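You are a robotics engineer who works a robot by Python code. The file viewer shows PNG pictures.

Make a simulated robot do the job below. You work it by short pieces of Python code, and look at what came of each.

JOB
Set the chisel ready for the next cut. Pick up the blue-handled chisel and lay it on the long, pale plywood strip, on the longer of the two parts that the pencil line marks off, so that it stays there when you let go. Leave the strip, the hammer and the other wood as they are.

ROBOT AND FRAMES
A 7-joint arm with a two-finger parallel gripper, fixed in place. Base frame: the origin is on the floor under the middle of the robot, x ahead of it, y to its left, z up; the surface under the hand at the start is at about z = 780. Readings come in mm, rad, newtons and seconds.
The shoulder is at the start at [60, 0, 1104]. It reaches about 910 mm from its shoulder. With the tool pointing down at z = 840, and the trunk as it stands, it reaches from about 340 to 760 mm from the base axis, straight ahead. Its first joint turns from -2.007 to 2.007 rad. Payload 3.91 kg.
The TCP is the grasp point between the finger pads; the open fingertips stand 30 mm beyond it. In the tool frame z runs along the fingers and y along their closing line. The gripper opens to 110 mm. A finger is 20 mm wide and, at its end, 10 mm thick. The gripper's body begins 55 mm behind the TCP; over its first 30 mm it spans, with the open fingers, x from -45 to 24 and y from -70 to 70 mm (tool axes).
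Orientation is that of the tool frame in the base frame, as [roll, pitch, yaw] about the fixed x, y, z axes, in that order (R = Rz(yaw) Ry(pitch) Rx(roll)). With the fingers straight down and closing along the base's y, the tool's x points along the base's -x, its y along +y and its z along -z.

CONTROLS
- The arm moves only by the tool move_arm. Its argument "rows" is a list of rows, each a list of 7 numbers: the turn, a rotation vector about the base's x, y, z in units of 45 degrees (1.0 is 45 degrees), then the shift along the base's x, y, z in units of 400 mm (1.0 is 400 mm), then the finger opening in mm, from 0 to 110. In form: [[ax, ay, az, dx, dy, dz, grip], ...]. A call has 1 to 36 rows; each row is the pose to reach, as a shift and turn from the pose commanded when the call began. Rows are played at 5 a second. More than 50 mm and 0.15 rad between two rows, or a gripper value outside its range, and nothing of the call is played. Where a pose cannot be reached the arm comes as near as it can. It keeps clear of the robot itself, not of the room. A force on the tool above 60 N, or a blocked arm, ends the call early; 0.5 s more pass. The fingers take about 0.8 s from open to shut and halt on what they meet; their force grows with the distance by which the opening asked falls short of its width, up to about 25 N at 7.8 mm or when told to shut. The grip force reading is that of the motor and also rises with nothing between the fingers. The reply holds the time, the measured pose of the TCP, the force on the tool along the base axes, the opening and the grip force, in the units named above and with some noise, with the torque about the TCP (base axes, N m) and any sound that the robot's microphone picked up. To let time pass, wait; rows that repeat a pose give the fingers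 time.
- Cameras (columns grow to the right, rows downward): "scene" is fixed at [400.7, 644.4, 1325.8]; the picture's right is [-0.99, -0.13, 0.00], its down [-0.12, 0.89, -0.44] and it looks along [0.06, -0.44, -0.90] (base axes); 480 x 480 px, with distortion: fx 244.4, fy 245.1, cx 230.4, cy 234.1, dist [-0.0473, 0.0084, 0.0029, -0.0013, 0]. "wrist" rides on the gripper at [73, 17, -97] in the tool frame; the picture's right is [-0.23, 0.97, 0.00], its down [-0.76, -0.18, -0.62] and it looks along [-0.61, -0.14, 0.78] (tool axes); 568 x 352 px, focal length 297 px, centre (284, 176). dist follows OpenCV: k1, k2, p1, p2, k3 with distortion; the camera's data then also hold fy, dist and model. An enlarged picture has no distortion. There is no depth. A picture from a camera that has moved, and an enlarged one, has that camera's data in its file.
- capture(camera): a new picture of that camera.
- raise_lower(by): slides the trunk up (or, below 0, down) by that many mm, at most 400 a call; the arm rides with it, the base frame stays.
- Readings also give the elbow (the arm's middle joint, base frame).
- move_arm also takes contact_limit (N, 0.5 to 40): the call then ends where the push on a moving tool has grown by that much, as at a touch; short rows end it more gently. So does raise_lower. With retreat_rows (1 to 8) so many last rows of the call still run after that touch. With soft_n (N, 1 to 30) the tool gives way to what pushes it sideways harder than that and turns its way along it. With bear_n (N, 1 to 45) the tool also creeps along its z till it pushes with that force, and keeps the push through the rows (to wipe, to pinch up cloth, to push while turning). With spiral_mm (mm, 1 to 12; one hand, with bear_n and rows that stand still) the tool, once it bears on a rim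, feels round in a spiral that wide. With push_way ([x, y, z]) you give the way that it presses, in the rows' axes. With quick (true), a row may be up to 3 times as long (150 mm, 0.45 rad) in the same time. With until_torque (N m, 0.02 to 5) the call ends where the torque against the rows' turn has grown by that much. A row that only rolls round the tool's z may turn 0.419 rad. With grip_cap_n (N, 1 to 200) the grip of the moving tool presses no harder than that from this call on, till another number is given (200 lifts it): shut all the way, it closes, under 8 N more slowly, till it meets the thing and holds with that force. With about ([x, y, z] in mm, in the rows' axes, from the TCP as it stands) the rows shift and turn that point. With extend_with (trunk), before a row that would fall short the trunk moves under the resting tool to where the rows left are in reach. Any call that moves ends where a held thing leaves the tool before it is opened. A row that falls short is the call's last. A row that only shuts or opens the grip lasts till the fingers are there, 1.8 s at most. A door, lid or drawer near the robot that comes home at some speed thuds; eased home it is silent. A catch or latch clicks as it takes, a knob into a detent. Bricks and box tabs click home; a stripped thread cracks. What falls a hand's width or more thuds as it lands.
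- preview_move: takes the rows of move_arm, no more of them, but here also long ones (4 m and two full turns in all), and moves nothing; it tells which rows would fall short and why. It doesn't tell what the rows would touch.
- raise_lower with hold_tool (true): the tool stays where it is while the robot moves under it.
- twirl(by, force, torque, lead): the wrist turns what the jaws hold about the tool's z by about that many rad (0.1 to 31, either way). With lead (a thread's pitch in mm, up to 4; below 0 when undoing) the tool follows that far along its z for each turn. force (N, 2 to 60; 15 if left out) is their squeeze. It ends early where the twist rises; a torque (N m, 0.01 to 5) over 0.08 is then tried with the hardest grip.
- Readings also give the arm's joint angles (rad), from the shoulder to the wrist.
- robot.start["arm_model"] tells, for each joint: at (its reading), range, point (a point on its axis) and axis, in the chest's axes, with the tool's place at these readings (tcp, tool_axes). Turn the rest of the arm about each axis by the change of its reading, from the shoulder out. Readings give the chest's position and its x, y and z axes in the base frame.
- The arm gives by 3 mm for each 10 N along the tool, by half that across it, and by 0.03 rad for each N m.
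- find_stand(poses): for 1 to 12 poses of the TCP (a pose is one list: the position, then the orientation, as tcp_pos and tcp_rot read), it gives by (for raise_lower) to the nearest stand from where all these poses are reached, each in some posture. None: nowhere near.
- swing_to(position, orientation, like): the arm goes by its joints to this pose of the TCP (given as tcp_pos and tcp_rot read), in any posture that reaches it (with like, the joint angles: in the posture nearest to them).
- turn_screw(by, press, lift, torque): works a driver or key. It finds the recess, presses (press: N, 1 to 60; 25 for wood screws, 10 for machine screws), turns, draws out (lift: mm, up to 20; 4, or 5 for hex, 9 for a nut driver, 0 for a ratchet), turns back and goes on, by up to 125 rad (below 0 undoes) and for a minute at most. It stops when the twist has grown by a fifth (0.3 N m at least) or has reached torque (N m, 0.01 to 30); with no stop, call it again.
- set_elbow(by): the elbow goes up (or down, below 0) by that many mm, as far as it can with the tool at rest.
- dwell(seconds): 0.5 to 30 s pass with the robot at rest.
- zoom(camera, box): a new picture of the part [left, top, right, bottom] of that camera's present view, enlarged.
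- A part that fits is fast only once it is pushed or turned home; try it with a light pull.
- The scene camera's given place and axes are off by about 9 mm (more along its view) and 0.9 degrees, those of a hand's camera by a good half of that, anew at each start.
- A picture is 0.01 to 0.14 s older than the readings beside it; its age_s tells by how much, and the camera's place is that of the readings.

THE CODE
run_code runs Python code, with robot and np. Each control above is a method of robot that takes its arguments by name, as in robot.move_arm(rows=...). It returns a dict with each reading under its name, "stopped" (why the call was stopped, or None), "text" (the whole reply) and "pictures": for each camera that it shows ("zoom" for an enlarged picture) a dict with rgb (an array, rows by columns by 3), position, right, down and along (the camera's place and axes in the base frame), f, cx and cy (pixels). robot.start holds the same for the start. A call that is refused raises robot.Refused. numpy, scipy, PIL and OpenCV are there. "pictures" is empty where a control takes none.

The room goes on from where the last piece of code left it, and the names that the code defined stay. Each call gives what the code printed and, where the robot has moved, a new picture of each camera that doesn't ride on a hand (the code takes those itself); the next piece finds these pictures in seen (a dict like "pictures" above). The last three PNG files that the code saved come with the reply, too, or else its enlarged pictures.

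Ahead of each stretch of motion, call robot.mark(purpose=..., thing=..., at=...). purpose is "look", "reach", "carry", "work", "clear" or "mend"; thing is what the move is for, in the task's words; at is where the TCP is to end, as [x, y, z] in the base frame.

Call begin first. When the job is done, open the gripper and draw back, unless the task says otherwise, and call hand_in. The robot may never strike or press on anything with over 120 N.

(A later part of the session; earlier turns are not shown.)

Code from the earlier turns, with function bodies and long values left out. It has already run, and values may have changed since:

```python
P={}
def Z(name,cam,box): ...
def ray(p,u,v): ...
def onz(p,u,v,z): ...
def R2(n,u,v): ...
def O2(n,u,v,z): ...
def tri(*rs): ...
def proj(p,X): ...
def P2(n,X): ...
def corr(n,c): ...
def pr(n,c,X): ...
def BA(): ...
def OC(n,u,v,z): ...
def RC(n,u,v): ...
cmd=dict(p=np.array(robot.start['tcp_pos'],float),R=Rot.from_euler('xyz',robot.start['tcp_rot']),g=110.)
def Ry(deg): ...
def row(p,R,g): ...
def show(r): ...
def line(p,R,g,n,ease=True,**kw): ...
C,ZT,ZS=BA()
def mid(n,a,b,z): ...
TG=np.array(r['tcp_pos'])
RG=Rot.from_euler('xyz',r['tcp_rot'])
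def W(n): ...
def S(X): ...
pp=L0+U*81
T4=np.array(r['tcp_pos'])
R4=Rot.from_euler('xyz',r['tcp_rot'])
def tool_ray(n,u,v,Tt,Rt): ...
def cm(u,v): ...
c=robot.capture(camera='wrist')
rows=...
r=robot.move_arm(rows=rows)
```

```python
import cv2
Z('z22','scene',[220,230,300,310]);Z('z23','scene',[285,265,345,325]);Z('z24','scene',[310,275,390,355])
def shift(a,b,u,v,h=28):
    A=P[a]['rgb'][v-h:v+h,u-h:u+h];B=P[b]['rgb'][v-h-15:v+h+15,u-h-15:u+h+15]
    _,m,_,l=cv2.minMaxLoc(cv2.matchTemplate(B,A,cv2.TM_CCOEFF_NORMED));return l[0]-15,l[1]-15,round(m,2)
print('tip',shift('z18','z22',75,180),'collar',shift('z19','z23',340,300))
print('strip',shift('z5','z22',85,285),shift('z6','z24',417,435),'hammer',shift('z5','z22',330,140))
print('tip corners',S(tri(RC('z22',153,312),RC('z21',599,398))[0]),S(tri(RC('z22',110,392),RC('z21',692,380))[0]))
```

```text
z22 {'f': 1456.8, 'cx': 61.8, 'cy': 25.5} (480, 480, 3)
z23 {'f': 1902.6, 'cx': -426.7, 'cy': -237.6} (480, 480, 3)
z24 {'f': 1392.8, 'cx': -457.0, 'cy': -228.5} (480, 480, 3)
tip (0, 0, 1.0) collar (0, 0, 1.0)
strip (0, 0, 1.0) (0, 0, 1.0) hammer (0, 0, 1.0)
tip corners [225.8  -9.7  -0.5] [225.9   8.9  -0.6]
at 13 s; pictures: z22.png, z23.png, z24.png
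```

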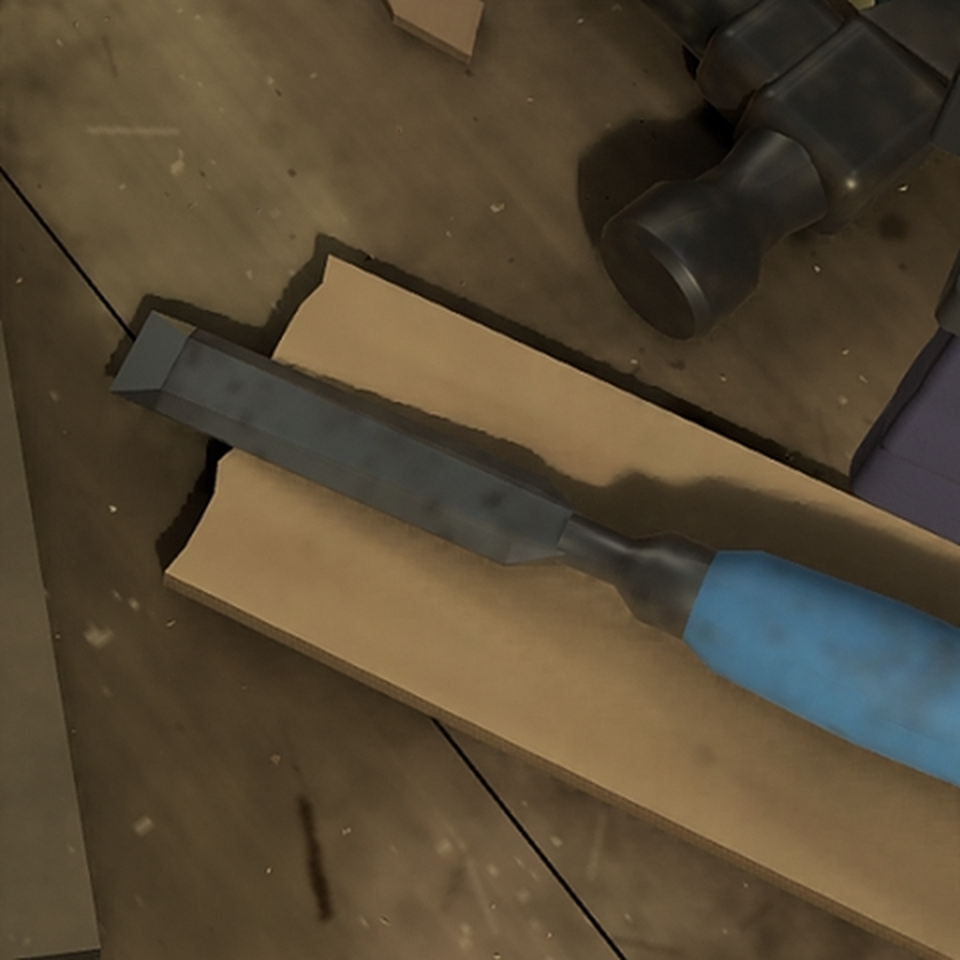

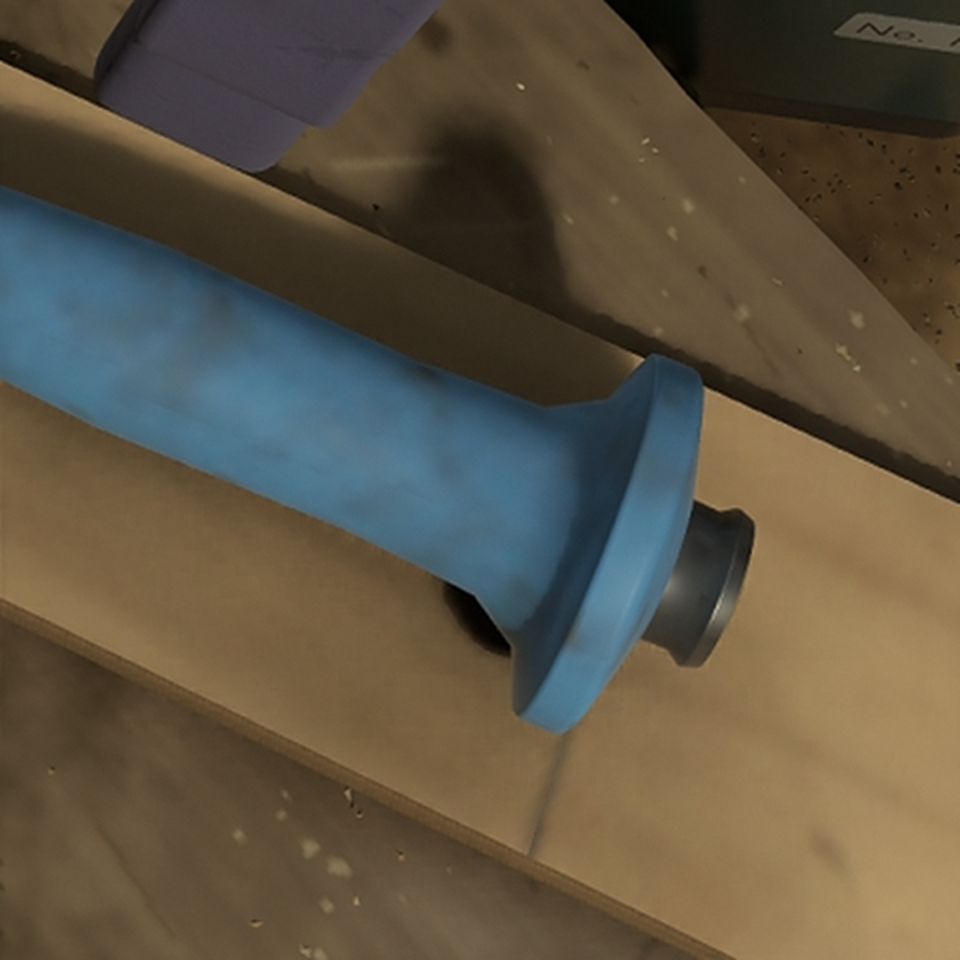

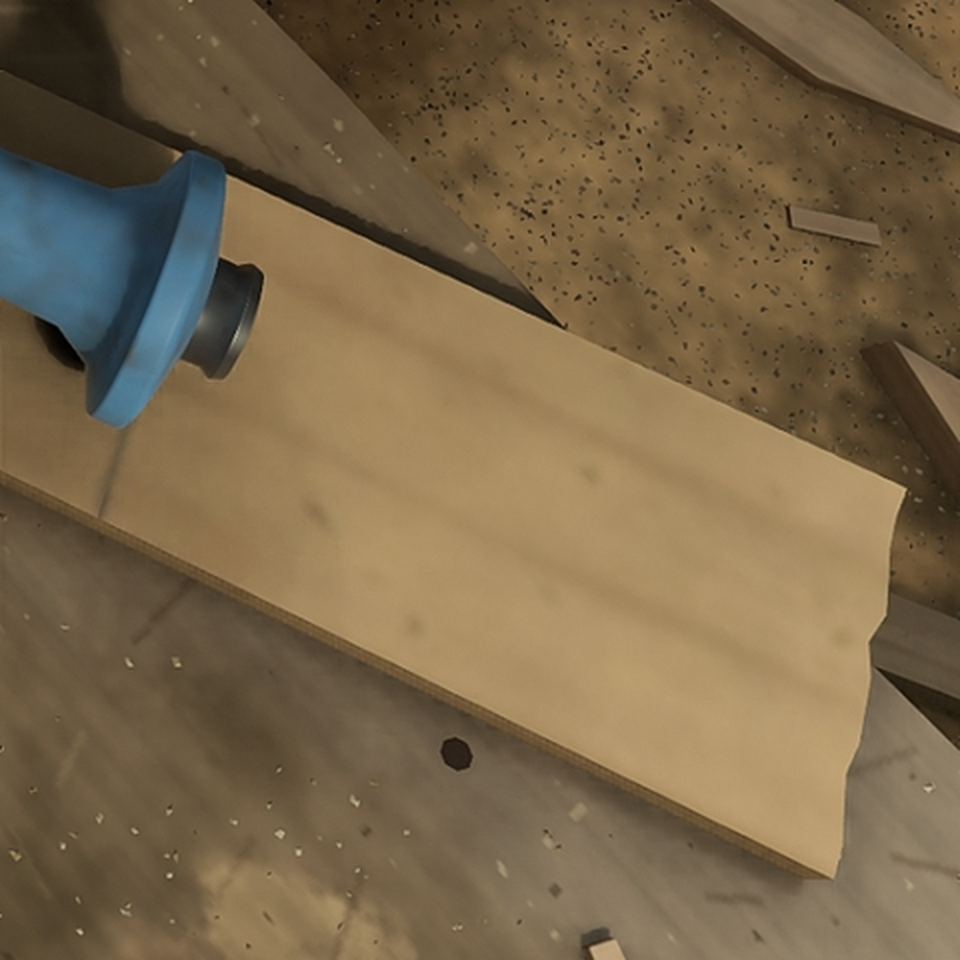

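Request:
hand_in()

```text
Handed in.
```

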